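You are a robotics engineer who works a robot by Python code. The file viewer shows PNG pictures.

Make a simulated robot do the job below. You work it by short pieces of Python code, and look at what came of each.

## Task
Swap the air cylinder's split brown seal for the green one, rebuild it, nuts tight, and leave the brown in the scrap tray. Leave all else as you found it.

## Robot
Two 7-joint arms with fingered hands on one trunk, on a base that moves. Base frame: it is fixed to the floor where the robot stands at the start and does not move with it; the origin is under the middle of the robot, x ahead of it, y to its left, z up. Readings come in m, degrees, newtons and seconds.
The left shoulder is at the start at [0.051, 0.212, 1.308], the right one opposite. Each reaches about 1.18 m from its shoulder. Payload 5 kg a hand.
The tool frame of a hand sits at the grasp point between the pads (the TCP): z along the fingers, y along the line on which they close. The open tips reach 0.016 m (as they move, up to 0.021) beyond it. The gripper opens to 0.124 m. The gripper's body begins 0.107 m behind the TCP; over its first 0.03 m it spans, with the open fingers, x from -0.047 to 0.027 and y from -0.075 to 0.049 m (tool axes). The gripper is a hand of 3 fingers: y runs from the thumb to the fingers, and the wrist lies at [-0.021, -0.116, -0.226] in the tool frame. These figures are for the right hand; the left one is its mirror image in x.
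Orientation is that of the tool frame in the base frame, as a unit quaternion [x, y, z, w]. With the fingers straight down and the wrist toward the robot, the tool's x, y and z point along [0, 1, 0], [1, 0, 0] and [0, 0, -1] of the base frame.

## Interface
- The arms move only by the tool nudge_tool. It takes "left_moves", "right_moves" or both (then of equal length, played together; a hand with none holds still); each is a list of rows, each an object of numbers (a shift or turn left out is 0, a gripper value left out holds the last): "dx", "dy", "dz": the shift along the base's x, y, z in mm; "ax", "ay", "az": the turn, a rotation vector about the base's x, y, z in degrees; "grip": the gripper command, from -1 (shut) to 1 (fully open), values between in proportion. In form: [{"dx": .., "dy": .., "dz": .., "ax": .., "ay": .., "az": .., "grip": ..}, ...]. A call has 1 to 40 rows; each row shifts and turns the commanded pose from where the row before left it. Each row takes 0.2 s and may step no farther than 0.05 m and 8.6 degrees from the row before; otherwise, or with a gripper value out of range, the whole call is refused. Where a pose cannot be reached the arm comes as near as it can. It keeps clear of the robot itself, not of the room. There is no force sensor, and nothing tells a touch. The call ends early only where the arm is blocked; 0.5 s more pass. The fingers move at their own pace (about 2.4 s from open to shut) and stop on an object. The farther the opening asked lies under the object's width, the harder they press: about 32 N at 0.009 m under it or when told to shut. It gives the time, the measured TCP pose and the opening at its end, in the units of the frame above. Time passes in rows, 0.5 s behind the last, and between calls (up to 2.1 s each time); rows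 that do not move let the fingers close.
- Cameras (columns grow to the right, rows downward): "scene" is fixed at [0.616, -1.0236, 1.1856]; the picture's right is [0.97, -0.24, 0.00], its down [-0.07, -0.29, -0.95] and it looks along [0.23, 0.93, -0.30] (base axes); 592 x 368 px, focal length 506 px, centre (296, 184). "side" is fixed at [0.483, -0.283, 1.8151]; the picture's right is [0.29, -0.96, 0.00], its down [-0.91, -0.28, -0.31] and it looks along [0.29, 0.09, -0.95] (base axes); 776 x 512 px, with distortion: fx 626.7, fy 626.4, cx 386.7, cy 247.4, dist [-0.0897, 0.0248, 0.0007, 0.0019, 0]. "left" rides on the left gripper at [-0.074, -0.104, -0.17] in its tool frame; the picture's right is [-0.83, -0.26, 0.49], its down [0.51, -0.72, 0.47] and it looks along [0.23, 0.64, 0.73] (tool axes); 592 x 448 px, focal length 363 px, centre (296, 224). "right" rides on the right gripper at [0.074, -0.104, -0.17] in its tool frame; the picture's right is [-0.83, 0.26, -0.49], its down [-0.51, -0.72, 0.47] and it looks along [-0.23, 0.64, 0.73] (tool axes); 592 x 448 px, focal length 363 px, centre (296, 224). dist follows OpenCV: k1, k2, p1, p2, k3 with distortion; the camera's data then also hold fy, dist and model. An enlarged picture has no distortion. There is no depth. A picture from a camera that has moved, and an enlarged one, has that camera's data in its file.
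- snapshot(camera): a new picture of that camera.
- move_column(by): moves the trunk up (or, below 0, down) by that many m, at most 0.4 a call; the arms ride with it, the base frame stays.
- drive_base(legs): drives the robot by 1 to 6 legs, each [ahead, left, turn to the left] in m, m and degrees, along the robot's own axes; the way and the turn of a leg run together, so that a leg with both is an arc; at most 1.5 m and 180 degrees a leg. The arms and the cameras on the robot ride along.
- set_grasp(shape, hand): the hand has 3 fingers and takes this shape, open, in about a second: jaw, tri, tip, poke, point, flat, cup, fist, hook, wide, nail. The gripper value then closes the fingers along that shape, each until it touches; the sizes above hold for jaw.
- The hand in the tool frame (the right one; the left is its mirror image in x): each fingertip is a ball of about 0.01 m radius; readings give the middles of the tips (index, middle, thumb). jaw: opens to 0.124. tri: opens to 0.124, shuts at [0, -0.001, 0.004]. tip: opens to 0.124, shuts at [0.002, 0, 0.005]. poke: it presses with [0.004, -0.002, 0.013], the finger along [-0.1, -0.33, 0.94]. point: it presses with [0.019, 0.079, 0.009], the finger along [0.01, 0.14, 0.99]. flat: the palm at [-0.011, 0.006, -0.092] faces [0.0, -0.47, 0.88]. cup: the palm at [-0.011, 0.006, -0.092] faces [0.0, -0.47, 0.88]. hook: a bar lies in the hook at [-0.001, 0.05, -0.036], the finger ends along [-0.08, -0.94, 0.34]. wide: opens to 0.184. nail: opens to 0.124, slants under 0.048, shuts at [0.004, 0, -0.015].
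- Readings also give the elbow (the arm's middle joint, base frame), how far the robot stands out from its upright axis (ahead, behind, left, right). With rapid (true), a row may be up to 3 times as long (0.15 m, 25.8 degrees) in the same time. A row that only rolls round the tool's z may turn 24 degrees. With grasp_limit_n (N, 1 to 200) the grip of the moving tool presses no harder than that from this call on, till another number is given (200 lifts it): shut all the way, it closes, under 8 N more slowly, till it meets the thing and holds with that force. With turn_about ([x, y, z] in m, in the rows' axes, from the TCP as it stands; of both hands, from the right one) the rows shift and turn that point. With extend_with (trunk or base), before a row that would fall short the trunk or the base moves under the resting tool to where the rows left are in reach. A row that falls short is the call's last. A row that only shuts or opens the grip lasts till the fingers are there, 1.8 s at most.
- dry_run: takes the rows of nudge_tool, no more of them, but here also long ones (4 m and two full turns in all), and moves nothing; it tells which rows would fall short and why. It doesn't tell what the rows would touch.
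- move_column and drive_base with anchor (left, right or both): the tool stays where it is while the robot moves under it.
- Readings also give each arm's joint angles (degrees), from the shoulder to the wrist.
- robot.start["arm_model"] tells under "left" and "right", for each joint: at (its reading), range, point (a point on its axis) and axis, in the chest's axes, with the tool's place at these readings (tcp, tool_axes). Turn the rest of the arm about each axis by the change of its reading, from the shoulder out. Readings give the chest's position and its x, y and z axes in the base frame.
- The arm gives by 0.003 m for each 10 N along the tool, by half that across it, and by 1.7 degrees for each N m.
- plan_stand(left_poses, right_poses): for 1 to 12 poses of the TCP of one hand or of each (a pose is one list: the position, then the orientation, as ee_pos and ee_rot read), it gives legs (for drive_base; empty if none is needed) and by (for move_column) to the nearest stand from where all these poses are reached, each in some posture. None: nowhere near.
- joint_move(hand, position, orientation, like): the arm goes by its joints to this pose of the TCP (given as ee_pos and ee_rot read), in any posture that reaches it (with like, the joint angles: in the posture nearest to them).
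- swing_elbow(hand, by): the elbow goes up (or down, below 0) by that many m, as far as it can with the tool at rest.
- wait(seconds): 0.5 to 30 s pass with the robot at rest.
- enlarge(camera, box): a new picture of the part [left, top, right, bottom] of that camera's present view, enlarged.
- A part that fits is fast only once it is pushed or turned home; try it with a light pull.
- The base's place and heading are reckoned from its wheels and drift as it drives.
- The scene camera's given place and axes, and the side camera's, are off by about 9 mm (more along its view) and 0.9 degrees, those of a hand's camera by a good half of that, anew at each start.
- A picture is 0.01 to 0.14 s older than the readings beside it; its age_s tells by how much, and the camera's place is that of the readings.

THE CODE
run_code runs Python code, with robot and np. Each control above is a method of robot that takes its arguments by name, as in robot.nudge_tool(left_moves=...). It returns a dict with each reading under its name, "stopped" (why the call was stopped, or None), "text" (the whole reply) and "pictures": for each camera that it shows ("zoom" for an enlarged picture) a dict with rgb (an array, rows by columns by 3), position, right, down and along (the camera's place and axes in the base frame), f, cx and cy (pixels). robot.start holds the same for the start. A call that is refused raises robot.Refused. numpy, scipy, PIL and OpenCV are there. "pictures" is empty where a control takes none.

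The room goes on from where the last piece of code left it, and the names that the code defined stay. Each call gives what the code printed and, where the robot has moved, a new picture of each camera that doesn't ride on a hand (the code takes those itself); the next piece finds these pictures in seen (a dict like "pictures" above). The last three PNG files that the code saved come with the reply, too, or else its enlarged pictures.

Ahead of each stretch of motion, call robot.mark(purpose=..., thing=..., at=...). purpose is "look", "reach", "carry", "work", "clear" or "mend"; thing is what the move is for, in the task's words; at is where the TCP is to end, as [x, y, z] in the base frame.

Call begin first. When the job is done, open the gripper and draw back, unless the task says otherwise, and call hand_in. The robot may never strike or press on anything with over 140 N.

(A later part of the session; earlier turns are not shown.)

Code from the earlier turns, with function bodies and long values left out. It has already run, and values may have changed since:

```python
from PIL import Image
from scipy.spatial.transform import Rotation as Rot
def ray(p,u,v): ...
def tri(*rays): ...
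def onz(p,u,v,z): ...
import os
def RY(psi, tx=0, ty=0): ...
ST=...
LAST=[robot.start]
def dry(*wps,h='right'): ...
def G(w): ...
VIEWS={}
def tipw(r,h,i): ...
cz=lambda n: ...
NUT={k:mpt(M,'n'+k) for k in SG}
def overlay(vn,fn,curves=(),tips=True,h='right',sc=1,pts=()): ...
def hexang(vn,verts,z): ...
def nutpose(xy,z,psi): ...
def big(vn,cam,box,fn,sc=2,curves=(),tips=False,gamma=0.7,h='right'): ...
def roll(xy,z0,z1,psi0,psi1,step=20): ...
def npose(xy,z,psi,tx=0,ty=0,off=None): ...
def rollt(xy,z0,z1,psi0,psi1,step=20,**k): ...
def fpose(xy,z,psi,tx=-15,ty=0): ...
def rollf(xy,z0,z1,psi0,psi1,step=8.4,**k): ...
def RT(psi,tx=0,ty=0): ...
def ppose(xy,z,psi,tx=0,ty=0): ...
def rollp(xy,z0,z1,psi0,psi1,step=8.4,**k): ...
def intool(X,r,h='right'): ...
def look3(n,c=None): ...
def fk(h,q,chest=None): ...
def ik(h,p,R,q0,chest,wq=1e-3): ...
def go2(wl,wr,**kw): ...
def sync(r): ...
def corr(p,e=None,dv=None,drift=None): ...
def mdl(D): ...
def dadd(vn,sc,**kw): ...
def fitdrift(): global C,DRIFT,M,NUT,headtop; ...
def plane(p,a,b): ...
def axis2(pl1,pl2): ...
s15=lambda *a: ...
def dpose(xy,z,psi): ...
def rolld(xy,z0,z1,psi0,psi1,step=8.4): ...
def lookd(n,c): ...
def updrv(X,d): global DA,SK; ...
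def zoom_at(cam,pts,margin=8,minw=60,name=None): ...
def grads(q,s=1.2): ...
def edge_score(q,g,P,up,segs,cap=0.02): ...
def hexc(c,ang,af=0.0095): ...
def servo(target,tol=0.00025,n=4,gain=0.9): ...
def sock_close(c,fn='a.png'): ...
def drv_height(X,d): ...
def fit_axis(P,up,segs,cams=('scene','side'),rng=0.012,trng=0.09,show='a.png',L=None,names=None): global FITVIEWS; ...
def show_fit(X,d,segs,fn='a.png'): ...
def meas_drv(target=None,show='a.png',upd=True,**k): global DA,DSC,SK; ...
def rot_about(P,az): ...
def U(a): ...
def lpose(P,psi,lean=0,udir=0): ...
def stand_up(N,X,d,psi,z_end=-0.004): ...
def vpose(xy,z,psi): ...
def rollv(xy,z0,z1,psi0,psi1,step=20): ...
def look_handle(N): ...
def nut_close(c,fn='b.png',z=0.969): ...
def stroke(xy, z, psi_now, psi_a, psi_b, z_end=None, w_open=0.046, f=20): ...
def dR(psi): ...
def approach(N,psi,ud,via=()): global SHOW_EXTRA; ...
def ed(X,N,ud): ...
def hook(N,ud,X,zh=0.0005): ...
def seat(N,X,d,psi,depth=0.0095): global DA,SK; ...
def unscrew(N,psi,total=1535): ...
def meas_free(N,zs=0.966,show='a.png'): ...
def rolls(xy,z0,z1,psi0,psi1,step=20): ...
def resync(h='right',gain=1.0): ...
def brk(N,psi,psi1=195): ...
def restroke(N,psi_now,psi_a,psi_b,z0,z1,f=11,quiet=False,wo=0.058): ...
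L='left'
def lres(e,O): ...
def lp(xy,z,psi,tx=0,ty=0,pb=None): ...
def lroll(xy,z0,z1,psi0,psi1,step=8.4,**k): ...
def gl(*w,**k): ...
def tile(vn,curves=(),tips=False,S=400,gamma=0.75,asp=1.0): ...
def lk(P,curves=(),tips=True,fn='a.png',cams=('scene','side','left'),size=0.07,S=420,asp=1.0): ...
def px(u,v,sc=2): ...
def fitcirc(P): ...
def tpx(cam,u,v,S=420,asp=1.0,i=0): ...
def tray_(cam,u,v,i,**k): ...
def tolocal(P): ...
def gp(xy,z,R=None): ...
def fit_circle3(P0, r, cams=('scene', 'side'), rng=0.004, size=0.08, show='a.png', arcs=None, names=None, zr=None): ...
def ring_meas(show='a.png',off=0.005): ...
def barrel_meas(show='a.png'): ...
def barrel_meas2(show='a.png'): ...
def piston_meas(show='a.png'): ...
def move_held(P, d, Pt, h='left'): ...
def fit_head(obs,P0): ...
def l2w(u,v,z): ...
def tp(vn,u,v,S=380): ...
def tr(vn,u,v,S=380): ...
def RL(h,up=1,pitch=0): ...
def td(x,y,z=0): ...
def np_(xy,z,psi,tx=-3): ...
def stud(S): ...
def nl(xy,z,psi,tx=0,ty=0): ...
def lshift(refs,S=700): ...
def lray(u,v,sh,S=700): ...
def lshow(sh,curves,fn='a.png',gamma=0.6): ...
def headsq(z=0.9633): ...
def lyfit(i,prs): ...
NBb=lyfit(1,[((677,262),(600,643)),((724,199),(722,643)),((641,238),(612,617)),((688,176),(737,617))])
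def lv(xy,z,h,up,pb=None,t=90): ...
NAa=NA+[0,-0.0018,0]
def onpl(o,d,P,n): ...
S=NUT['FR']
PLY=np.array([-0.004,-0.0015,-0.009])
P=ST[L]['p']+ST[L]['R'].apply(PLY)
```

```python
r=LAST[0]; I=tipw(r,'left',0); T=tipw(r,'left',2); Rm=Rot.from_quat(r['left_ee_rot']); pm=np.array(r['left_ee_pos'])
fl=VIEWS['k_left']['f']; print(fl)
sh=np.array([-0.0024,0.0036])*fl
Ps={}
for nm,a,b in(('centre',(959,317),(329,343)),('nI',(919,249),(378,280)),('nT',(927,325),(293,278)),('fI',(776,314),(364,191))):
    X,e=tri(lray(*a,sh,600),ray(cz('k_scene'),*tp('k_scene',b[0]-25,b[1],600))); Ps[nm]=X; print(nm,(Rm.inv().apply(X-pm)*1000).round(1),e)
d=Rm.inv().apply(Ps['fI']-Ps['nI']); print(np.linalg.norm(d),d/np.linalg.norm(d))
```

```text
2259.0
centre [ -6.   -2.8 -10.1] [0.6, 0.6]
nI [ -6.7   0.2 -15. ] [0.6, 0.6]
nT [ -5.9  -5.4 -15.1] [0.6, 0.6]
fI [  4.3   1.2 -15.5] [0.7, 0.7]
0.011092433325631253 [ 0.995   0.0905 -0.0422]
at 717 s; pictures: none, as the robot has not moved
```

```python
PLY=np.array([-0.009,-0.0025,-0.0101]); DN=np.array([0.995,0.09,-0.02]); DN/=np.linalg.norm(DN)
def lvd(xy,z,h,up,dn,pb):
    R=RL(h,up); d=R.apply(dn); d=d*np.sign(d[2]); v=np.cross(d,[0,0,1]); s=np.linalg.norm(v); R=Rot.from_rotvec(v/s*np.arcsin(s))*R
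    return dict(p=np.r_[xy[:2],z]-R.apply(pb),R=R)
H=36
W=[lv([0.79,-0.33],0.93,66,-1,t=30),lv([0.765,-0.30],0.985,46,-1,t=65),lvd(S[:2]-U(H)[:2]*0.022,0.992,H,-1,DN,PLY),dict(**lvd(S,0.982,H,-1,DN,PLY),n=2)]
dry(*W,lvd(S,0.966,H,-1,DN,PLY),h='left')
```

```text
every row is in reach
left fingertips at the last pose, as now bent (base frame): [[0.781, -0.242, 0.968], [0.73, -0.26, 0.986], [0.765, -0.224, 0.969]]
at 717 s; pictures: scene, side
```

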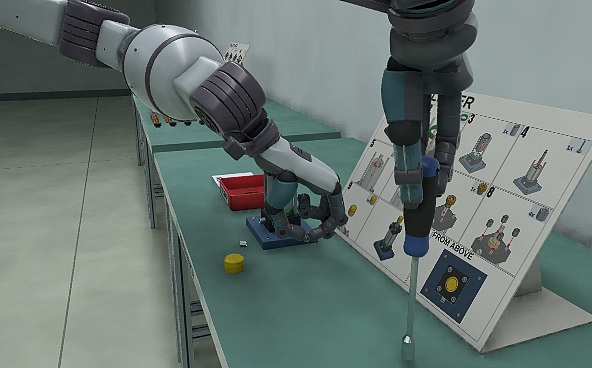

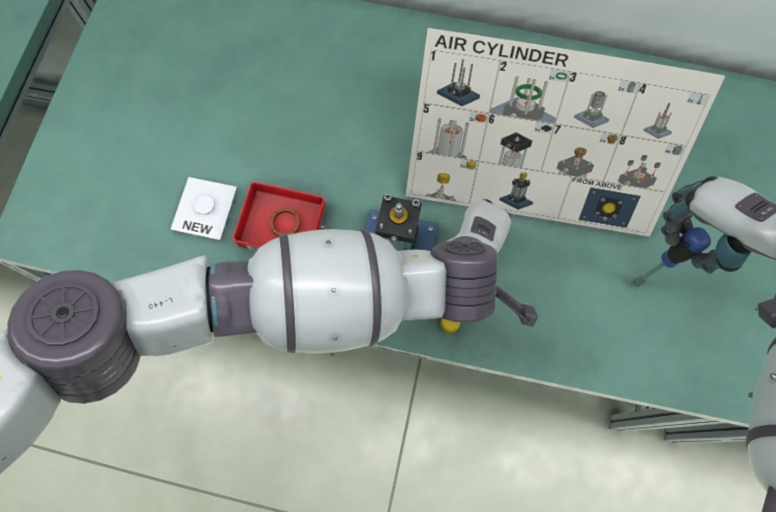

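```python
gl(*W)
lk(np.r_[S[:2],0.980],stud(S),size=0.06,S=520,tips=False)
```

```text
t=720.2 pos=[ 0.7885 -0.2237  0.9877] err_mm=[ 1.3627  1.035  -3.2846] yaw=-53.7 roterr=[0.12 0.15 0.2 ] w=0.0031 stopped=None
   tips [[-6.8, 10.0, -14.2], [12.1, -3.8, -68.6], [-3.0, -13.6, -17.9]]
at 720 s; pictures: scene, side, a.png
```

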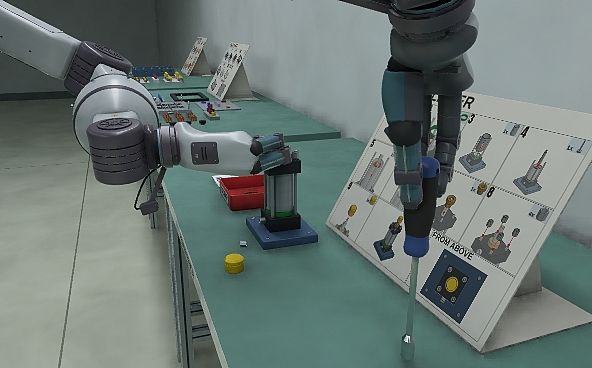

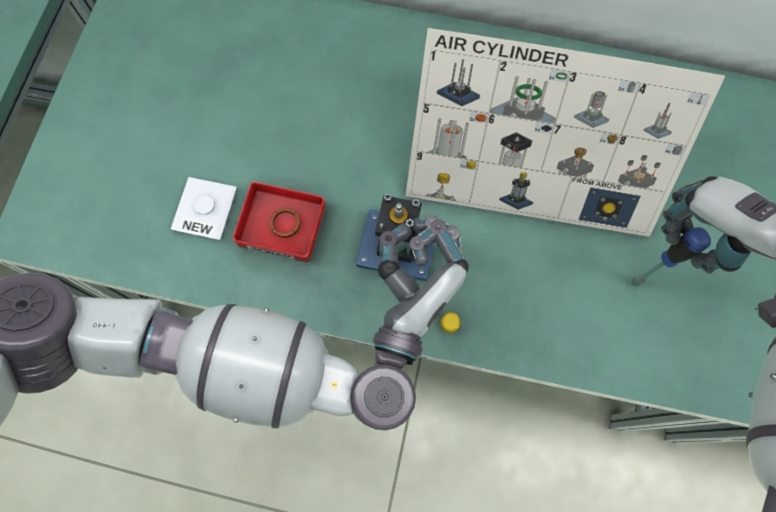

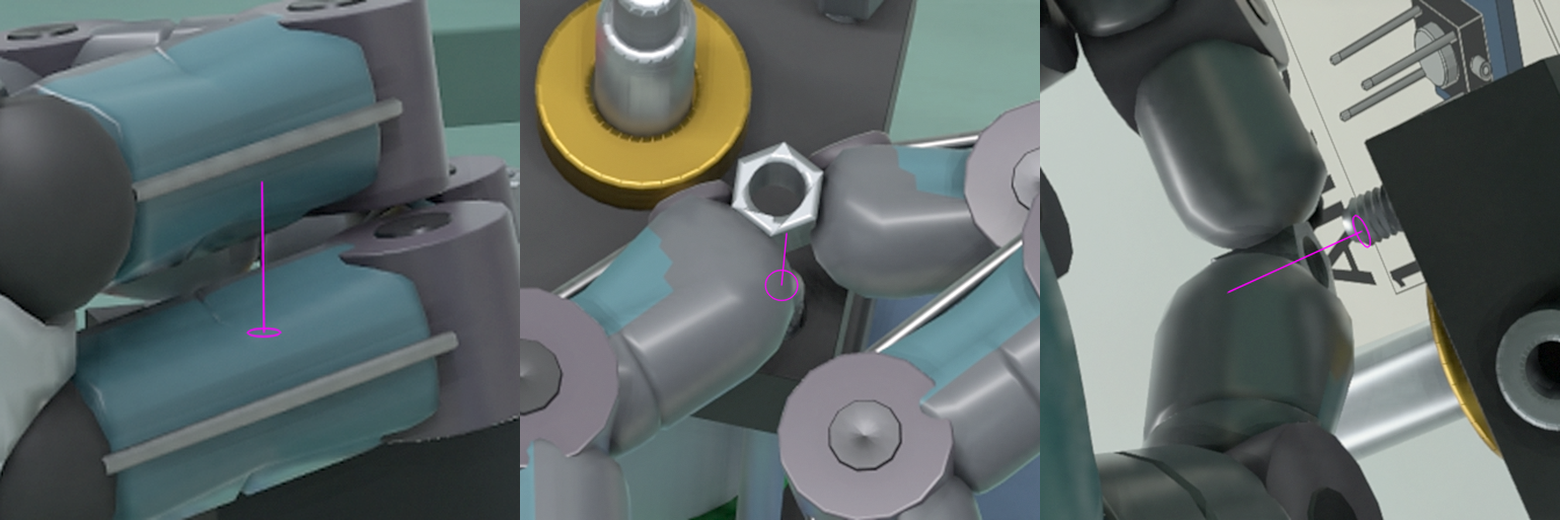

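```python
lk(np.r_[S[:2],0.980],[],size=0.04,S=750,tips=False,cams=('side','left'))
```

```text
at 720 s; pictures: a.png
```

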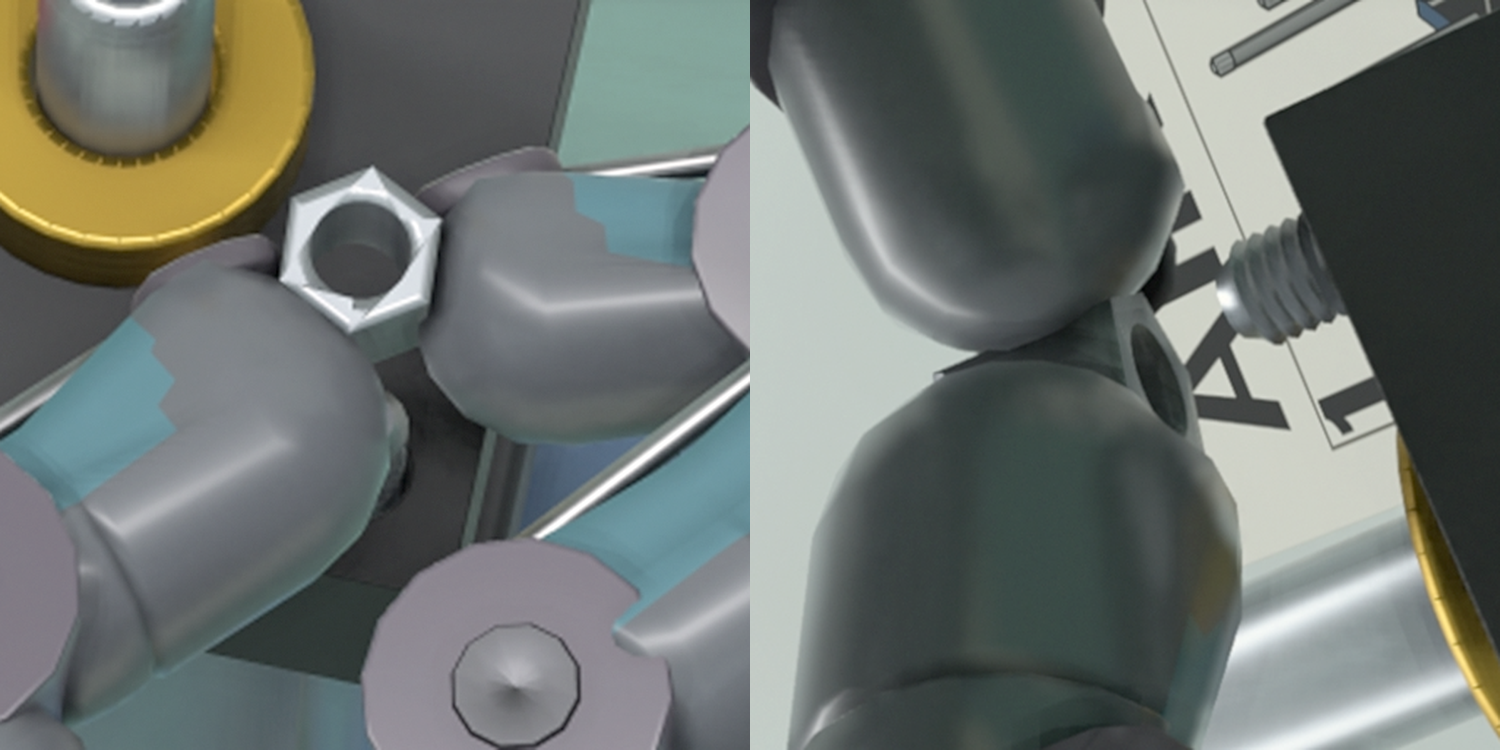

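```python
sh=lshift([(np.r_[S[:2],0.9718],(1225,297))],750); print(VIEWS['k_left']['f'])
dw=np.r_[U(190)[:2]*np.sin(np.radians(4.5)),1.0]; dw/=np.linalg.norm(dw)
o,d=tr('k_side',360,250,750)
Bn,e=tri((o-0.0111*dw,d),lray(1160,378,sh,750)); print(Bn,e,(Bn-np.r_[S[:2],0.9718])*1000)
r=LAST[0]; print('in tool',Rot.from_quat(r['left_ee_rot']).inv().apply(Bn-r['left_ee_pos'])*1000)
print('side check: rod',tolocal(onz(cz('k_side'),*tp('k_side',125,75,750),0.9703))*1000)
```

```text
shifts [[-19.2  -9.2]]
2215.8
[ 0.7834 -0.2265  0.9793] [0.2, 0.2] [5.55   2.8659 7.4535]
in tool [-8.4713 -1.4647 -5.6366]
side check: rod [  0.2925   0.138  970.3   ]
at 720 s; pictures: none, as the robot has not moved
```

```python
dw=np.r_[U(190)[:2]*np.sin(np.radians(4)),1.0]; dw/=np.linalg.norm(dw)
w=move_held(Bn,dw,np.r_[S[:2],0.9755]); gl(dict(**w,n=3))
lk(np.r_[S[:2],0.978],stud(S),size=0.05,S=750,tips=False,cams=('side','left'))
```

```text
t=721.0 pos=[ 0.784  -0.2264  0.9848] err_mm=[ 1.6184  1.0608 -2.1232] yaw=-53.6 roterr=[-0.03  0.13  0.12] w=0.0031 stopped=None
   tips [[-6.8, 10.0, -14.2], [12.1, -3.8, -68.6], [-3.0, -13.6, -17.9]]
at 721 s; pictures: scene, side, a.png
```

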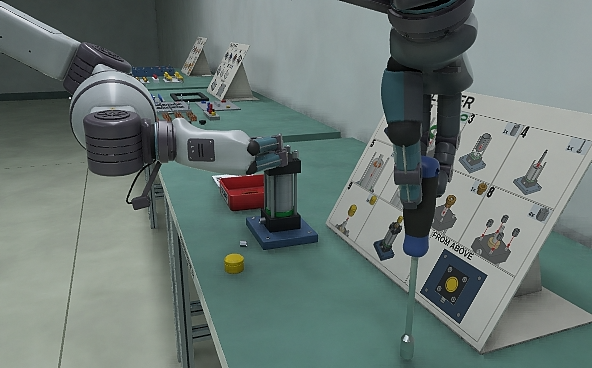

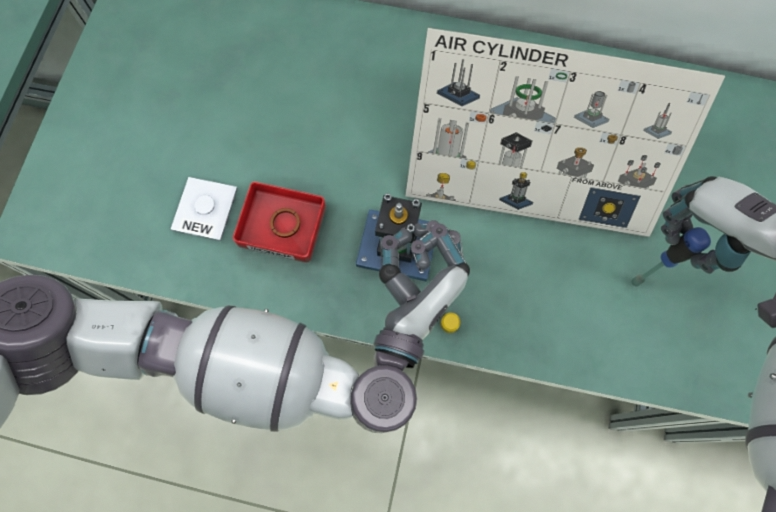

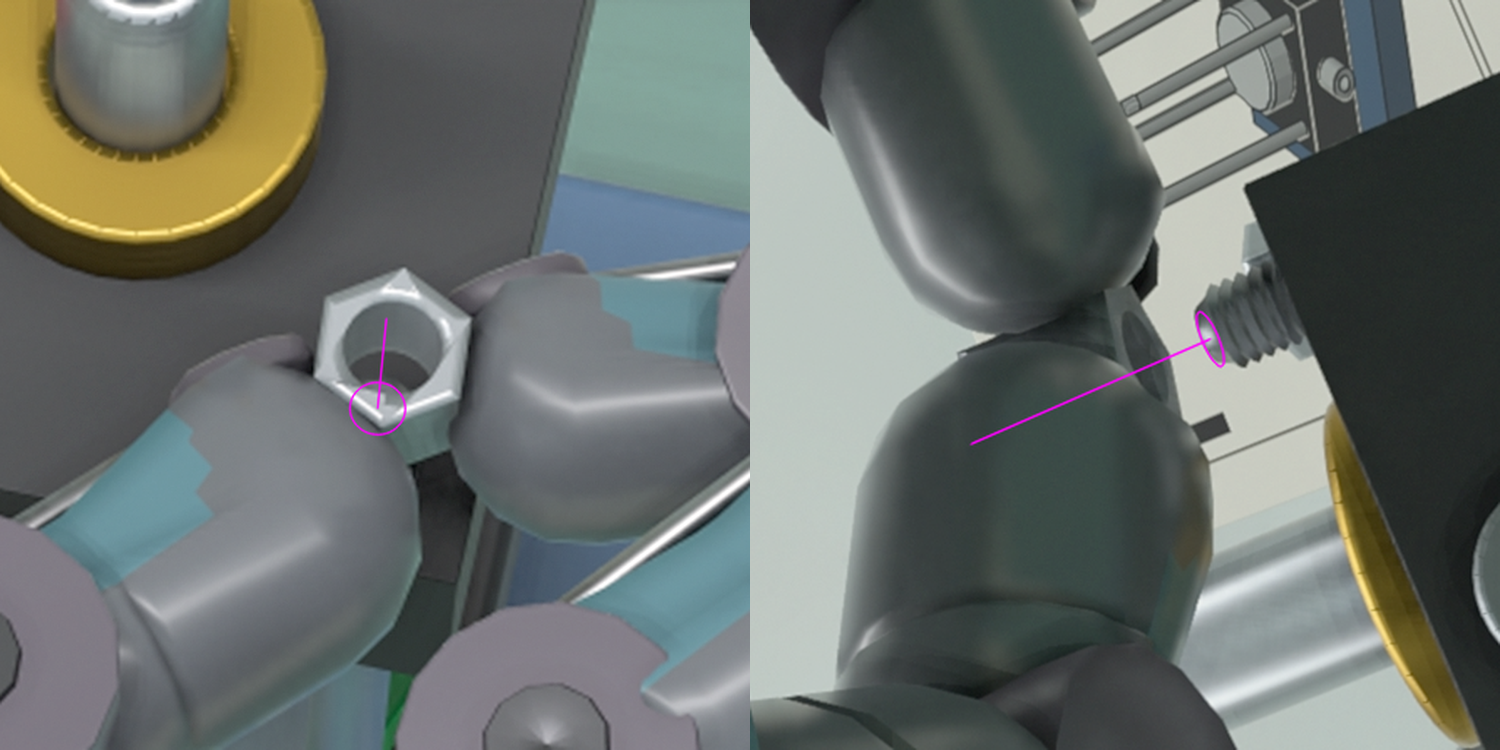

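```python
gl(dict(d=[0.0006,0.0005,-0.003]),dict(d=[0,0,-0.0068],n=4))
lk(np.r_[S[:2],0.974],stud(S),size=0.05,S=750,tips=False,cams=('side','left'))
```

```text
t=722.3 pos=[ 0.784  -0.2262  0.9754] err_mm=[ 1.0184  0.7608 -1.7232] yaw=-53.4 roterr=[-0.13  0.18  0.22] w=0.0029 stopped=None
   tips [[-6.8, 10.0, -14.2], [12.1, -3.8, -68.6], [-3.0, -13.6, -17.9]]
at 722 s; pictures: scene, side, a.png
```

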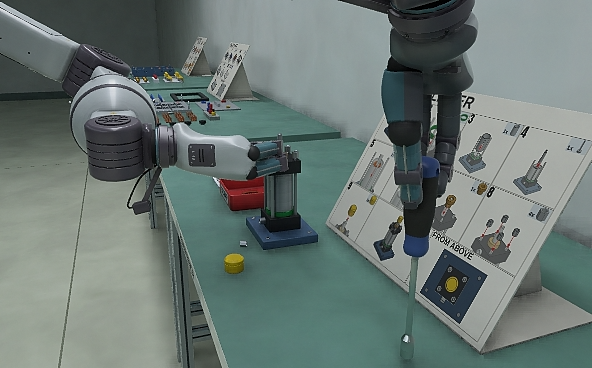

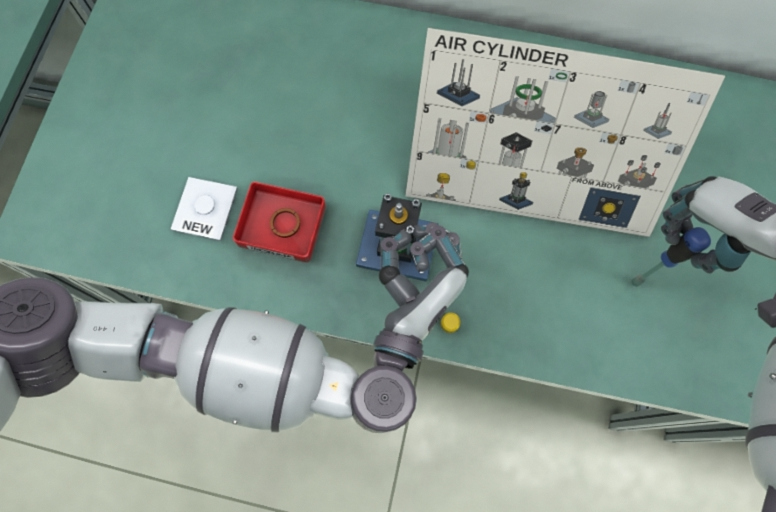

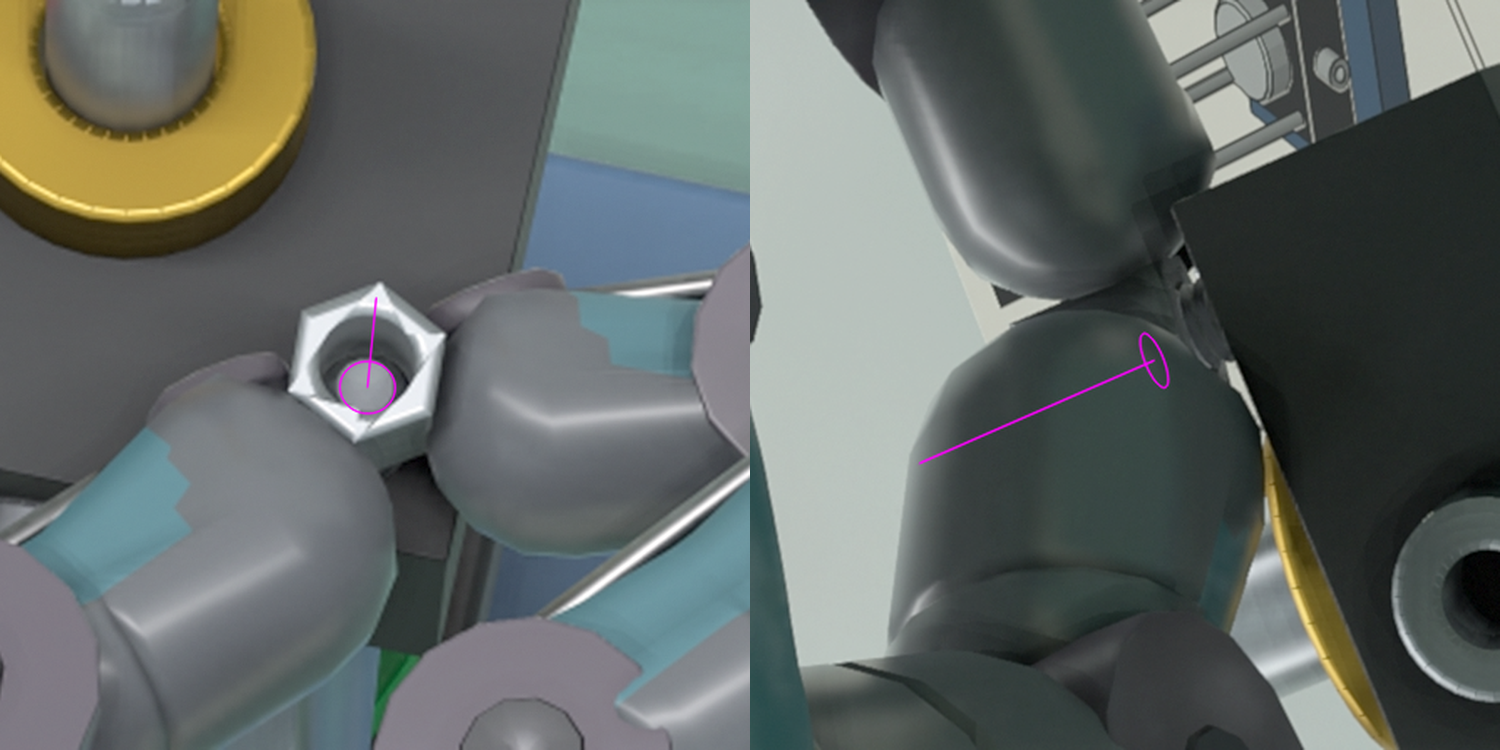

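```python
robot.mark(purpose='clear',thing='nut',at=[0.755,-0.248,0.985])
NBa=NBb+[0,-0.0015,0]; PNL=np.array([-0.004,-0.0008,-0.0064])
S=NUT['FL']
W=[dict(d=td(3,0,-14)),dict(d=td(8,0,-22)),lv([0.725,-0.275],1.0,56,-1,t=50,pb=PNL),lv([0.715,-0.28],0.985,100,-1,t=14,pb=PNL),lv([0.712,-0.262],0.93,-35,1,t=2,pb=PNL),lv([NBa[0]-0.004,NBa[1]],0.875,-13,1,t=5,pb=PNL),dict(**lv(NBa,0.838,-13,1,t=5,pb=PNL),n=3)]
dry(*W,lv(NBa,0.822,-13,1,t=5,pb=PNL),lv([0.712,-0.245],0.89,-15,1,t=8),lv([0.715,-0.22],0.965,-25,1,t=45),lv([0.745,-0.175],0.99,-38,1,t=85),lv(S,0.985,-40,1,t=90),lv(S,0.965,-40,1,t=94),h='left')
```

```text
every row is in reach
left fingertips at the last pose, as now bent (base frame): [[0.78, -0.175, 0.96], [0.731, -0.152, 0.938], [0.762, -0.191, 0.956]]
at 722 s; pictures: scene, side
```

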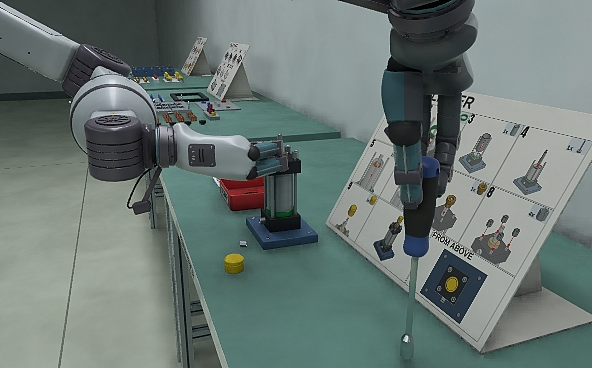

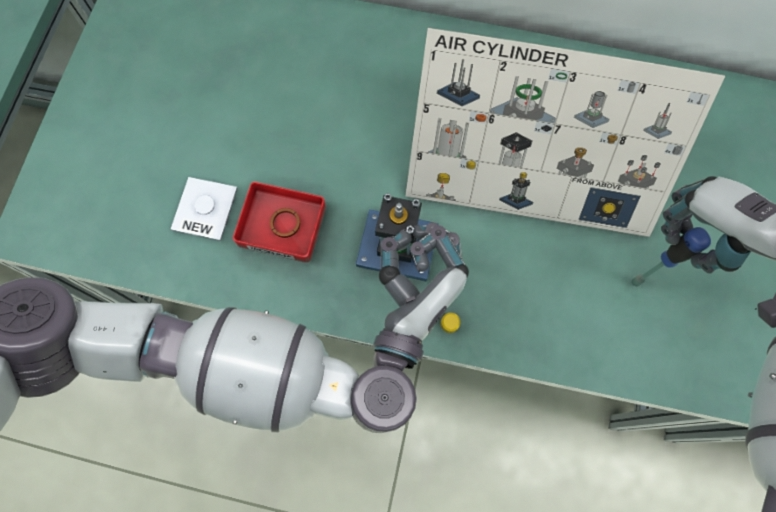

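```python
W[3]=lv([0.70,-0.285],0.985,100,-1,t=14,pb=PNL); W[4]=lv([0.695,-0.268],0.935,-35,1,t=2,pb=PNL); W[5]=lv([NBa[0]-0.007,NBa[1]-0.001],0.875,-13,1,t=5,pb=PNL)
gl(dict(g=G(0.019)),quiet=True)
gl(*W[:2],quiet=True)
robot.mark(purpose='mend',thing='nut',at=[0.72,-0.245,0.817])
gl(*W[2:])
lk(np.r_[NBa[:2],0.834],[],size=0.07,S=520)
```

```text
t=730.1 pos=[ 0.7223 -0.2456  0.8286] err_mm=[ 1.7452  0.5947 -2.6757] yaw=76.8 roterr=[-0.22  0.06 -0.24] w=0.019 stopped=None
   tips [[-4.8, 18.3, -14.3], [12.9, -3.7, -56.8], [-3.1, -20.3, -17.7]]
at 730 s; pictures: scene, side, a.png
```

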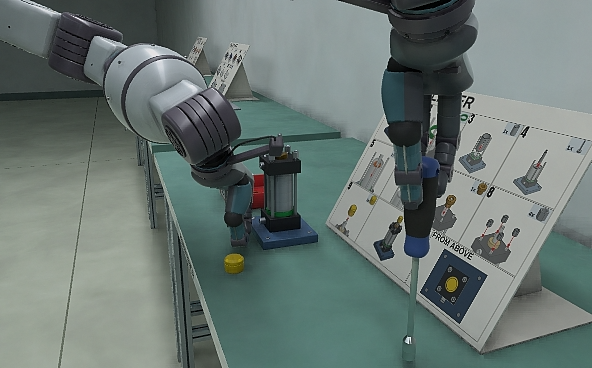

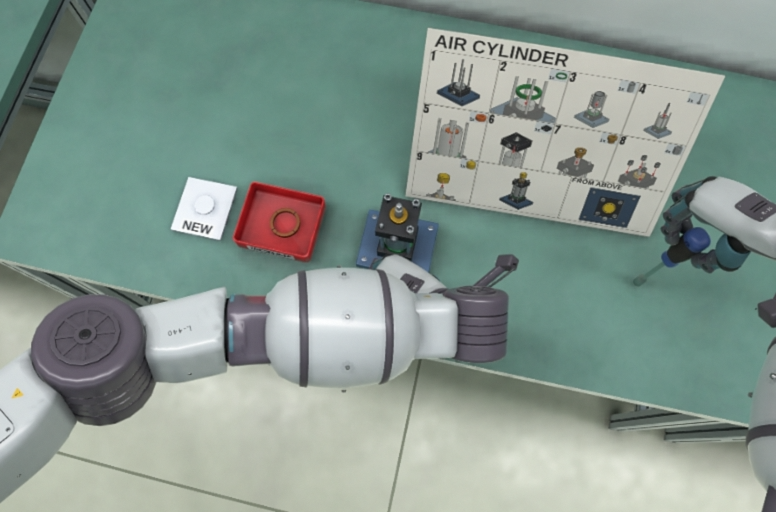

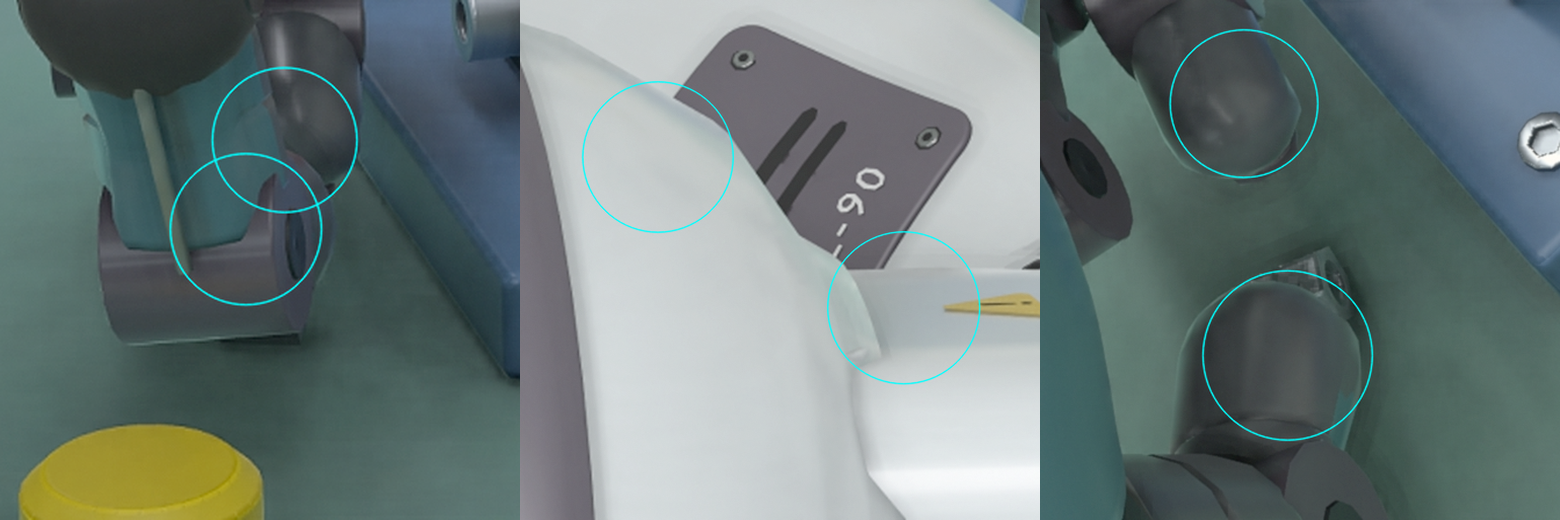

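```python
lk(np.r_[NBa[:2],0.836],[],size=0.07,S=900,cams=('left',))
```

```text
at 730 s; pictures: a.png
```

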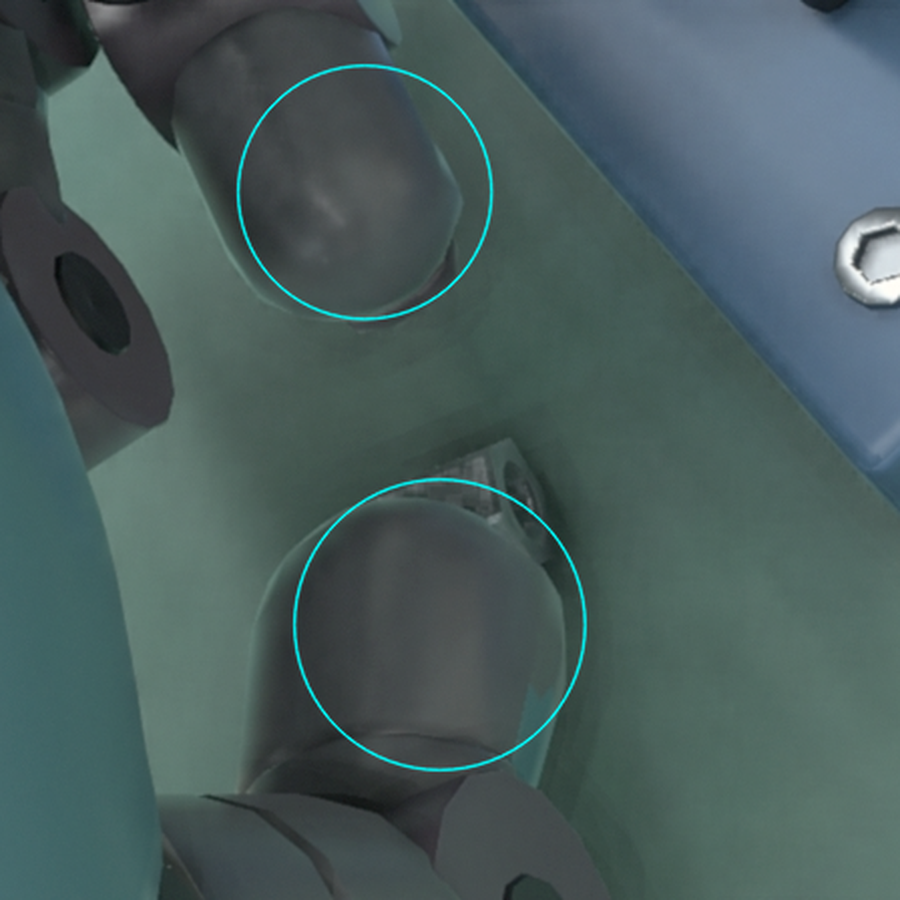

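```python
r=LAST[0]; I=tipw(r,'left',0); T=tipw(r,'left',2)
sh=lshift([(I,(340,195)),(T,(410,645))],900)
o,d=lray(520,500,sh,900)
for zz in(0.826,0.8273):
    X=o+d*(zz-o[2])/d[2]; cN=X+np.r_[U(161.4)[:2],0]*0.00555; print(cN,RY(77).inv().apply(cN-(I+T)/2)*1000)
print(I,T)
```

```text
shifts [[-12.1   1.5]
 [-14.6  10.3]]
[ 0.7216 -0.2478  0.826 ] [ 2.7021 -1.3231 18.8868]
[ 0.7219 -0.2486  0.8273] [ 2.2982 -2.0636 17.5868]
[ 0.7299 -0.2285  0.8432] [ 0.7192 -0.2656  0.8466]
at 730 s; pictures: none, as the robot has not moved
```

```python
gl(dict(d=RY(77).apply([0.0023,-0.0013,0.006])),dict(d=[0,0,-0.008],n=3))
lk(np.r_[NBa[:2],0.830],[],size=0.06,S=700,cams=('scene','left'))
```

```text
t=731.4 pos=[ 0.7194 -0.2454  0.815 ] err_mm=[ 1.3787  1.544  -2.2757] yaw=76.8 roterr=[-0.22  0.06 -0.24] w=0.0191 stopped=None
   tips [[-4.8, 18.3, -14.3], [12.9, -3.7, -56.8], [-3.1, -20.3, -17.7]]
at 731 s; pictures: scene, side, a.png
```

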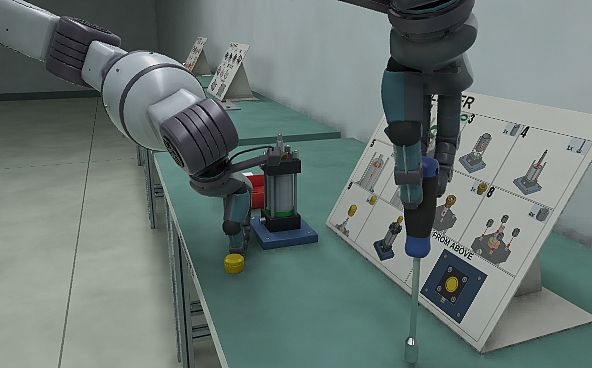

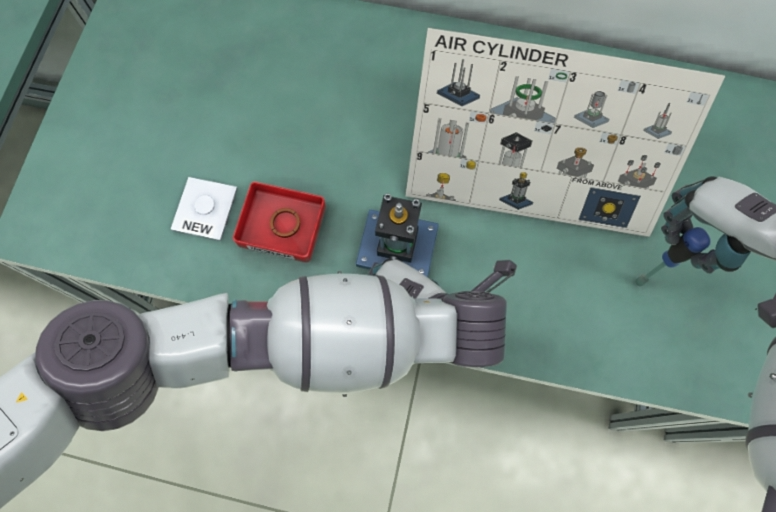

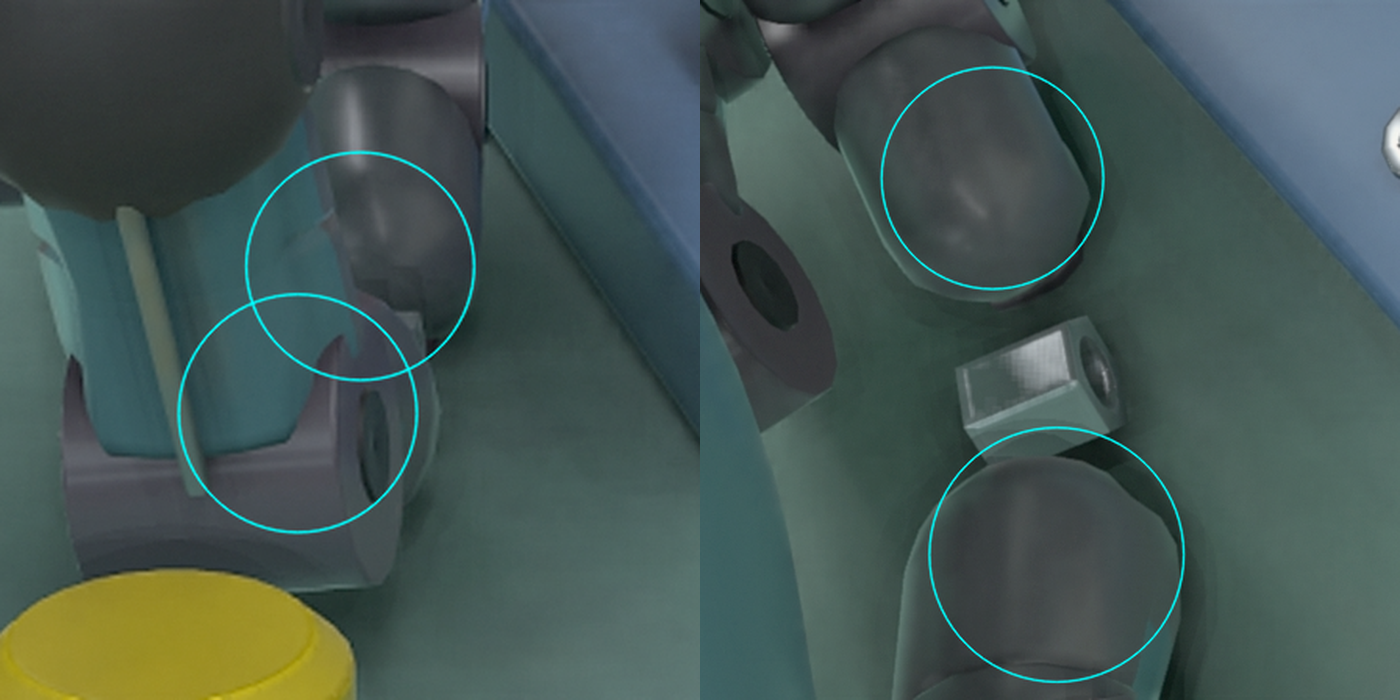

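```python
robot.mark(purpose='carry',thing='nut',at=[float(S[0])+0.006,float(S[1])-0.005,0.968])
gl(dict(d=[0,0,-0.001]),dict(g=-1),grasp_limit_n=5)
lk(np.r_[NBa[:2],0.830],[],size=0.04,S=600,cams=('left',),tips=False,fn='b.png')
gl(dict(d=[0,0,0.016],n=2),dict(d=[-0.004,0,0.012]))
lk(ST[L]['p']+ST[L]['R'].apply([-0.004,0,-0.009]),[],size=0.04,S=600,cams=('left','scene'),tips=False)
Image.fromarray(np.hstack([np.asarray(Image.open(f)) for f in('b.png','a.png')])).save('a.png'); os.remove('b.png')
```

```text
t=732.3 pos=[ 0.7195 -0.2453  0.8145] err_mm=[ 1.4787  1.644  -1.7757] yaw=76.8 roterr=[-0.22  0.06 -0.24] w=0.008 stopped=None
   tips [[-6.1, 11.5, -14.9], [12.1, -3.7, -56.4], [-3.6, -14.3, -16.4]]
t=733.4 pos=[ 0.7143 -0.2458  0.842 ] err_mm=[ 0.2787  1.144  -2.2757] yaw=76.8 roterr=[-0.22  0.06 -0.24] w=0.0057 stopped=None
   tips [[-5.7, 11.1, -15.7], [12.4, -5.3, -67.3], [-3.6, -14.2, -17.3]]
at 733 s; pictures: scene, side, a.png
```

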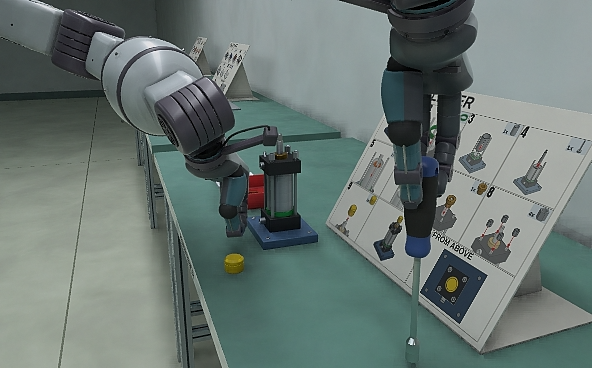

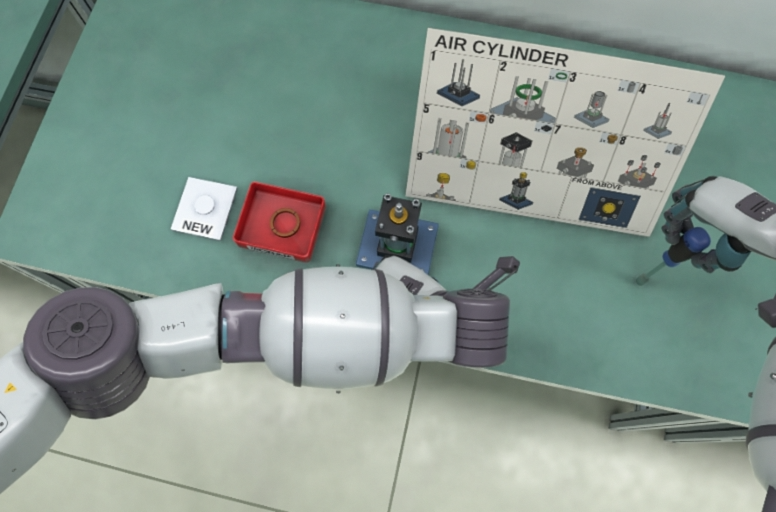

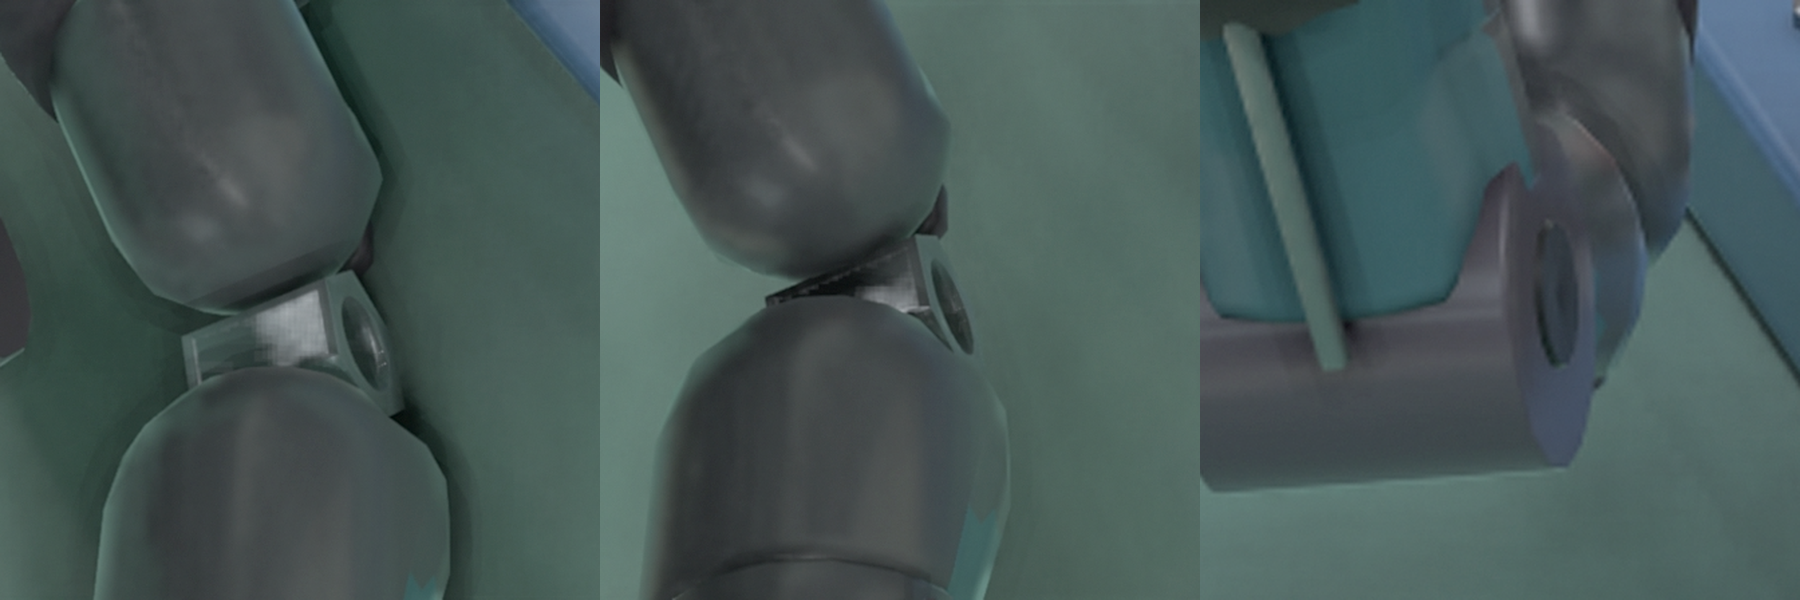

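```python
DN=np.array([0.993,0.09,-0.085]); DN/=np.linalg.norm(DN); PLB=np.array([0.002,-0.0007,-0.0075]); H=-40
W=[lv([0.712,-0.243],0.895,-15,1,t=12),lv([0.715,-0.22],0.965,-25,1,t=48),lvd(S[:2]-U(H)[:2]*0.024,0.992,H+2,1,DN,PLB),dict(**lvd(S,0.982,H,1,DN,PLB),n=2)]
gl(*W)
lk(np.r_[S[:2],0.980],stud(S),size=0.05,S=520,tips=False)
```

```text
t=737.0 pos=[ 0.7794 -0.1927  0.983 ] err_mm=[-0.9248 -0.9852 -1.5587] yaw=49.4 roterr=[ 0.16  0.07 -0.37] w=0.0025 stopped=None
   tips [[-7.2, 10.0, -14.8], [12.2, -3.3, -69.0], [-3.6, -14.2, -17.3]]
at 737 s; pictures: scene, side, a.png
```

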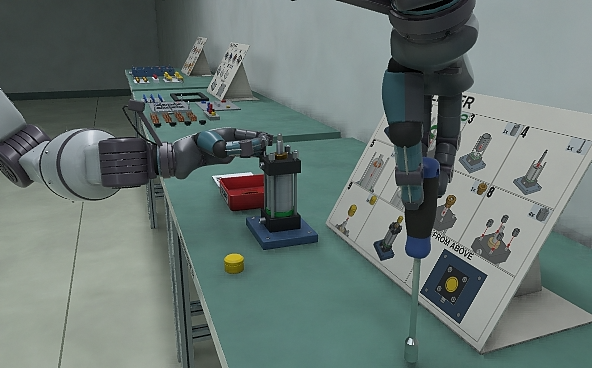

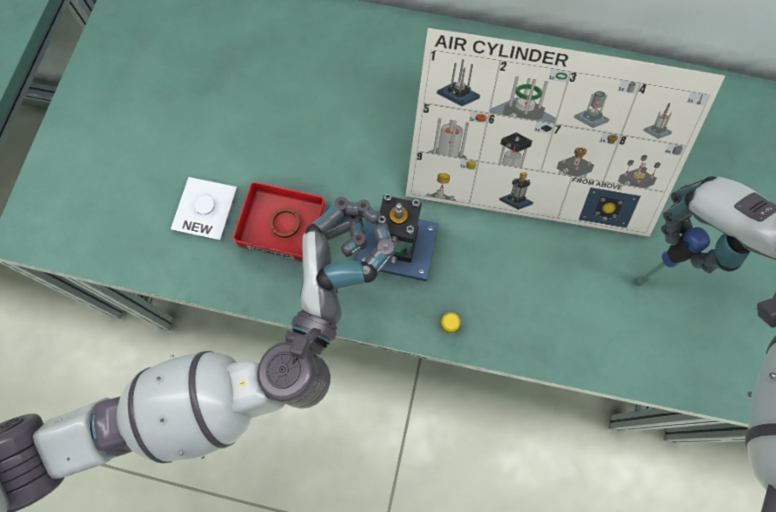

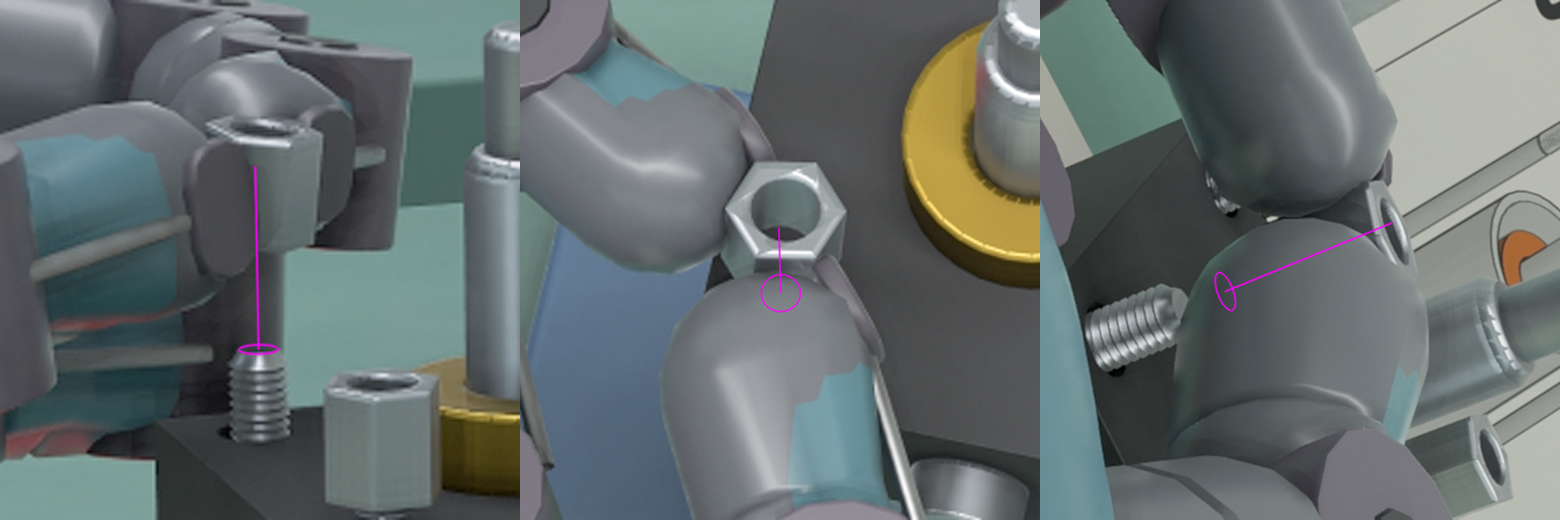

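```python
Tn,e=tri(tr('k_scene',264,129,520),tr('k_side',786,211,520)); print(Tn,e,(Tn-np.r_[S[:2],0.9718])*1000)
Bn=Tn-[0,0,0.0111]
gl(dict(d=np.r_[S[:2],0.9755]-Bn,n=2))
lk(np.r_[S[:2],0.977],stud(S),size=0.05,S=750,tips=False,cams=('scene','side'))
```

```text
[ 0.7748 -0.1884  0.9937] [0.2, 0.2] [ 0.6612 -0.6723 21.8854]
t=737.7 pos=[ 0.7802 -0.1909  0.9757] err_mm=[ 0.5364  0.1425 -1.7733] yaw=49.4 roterr=[ 0.16  0.07 -0.37] w=0.0025 stopped=None
   tips [[-7.2, 10.0, -14.8], [12.2, -3.3, -69.0], [-2.8, -12.8, -17.4]]
at 738 s; pictures: scene, side, a.png
```

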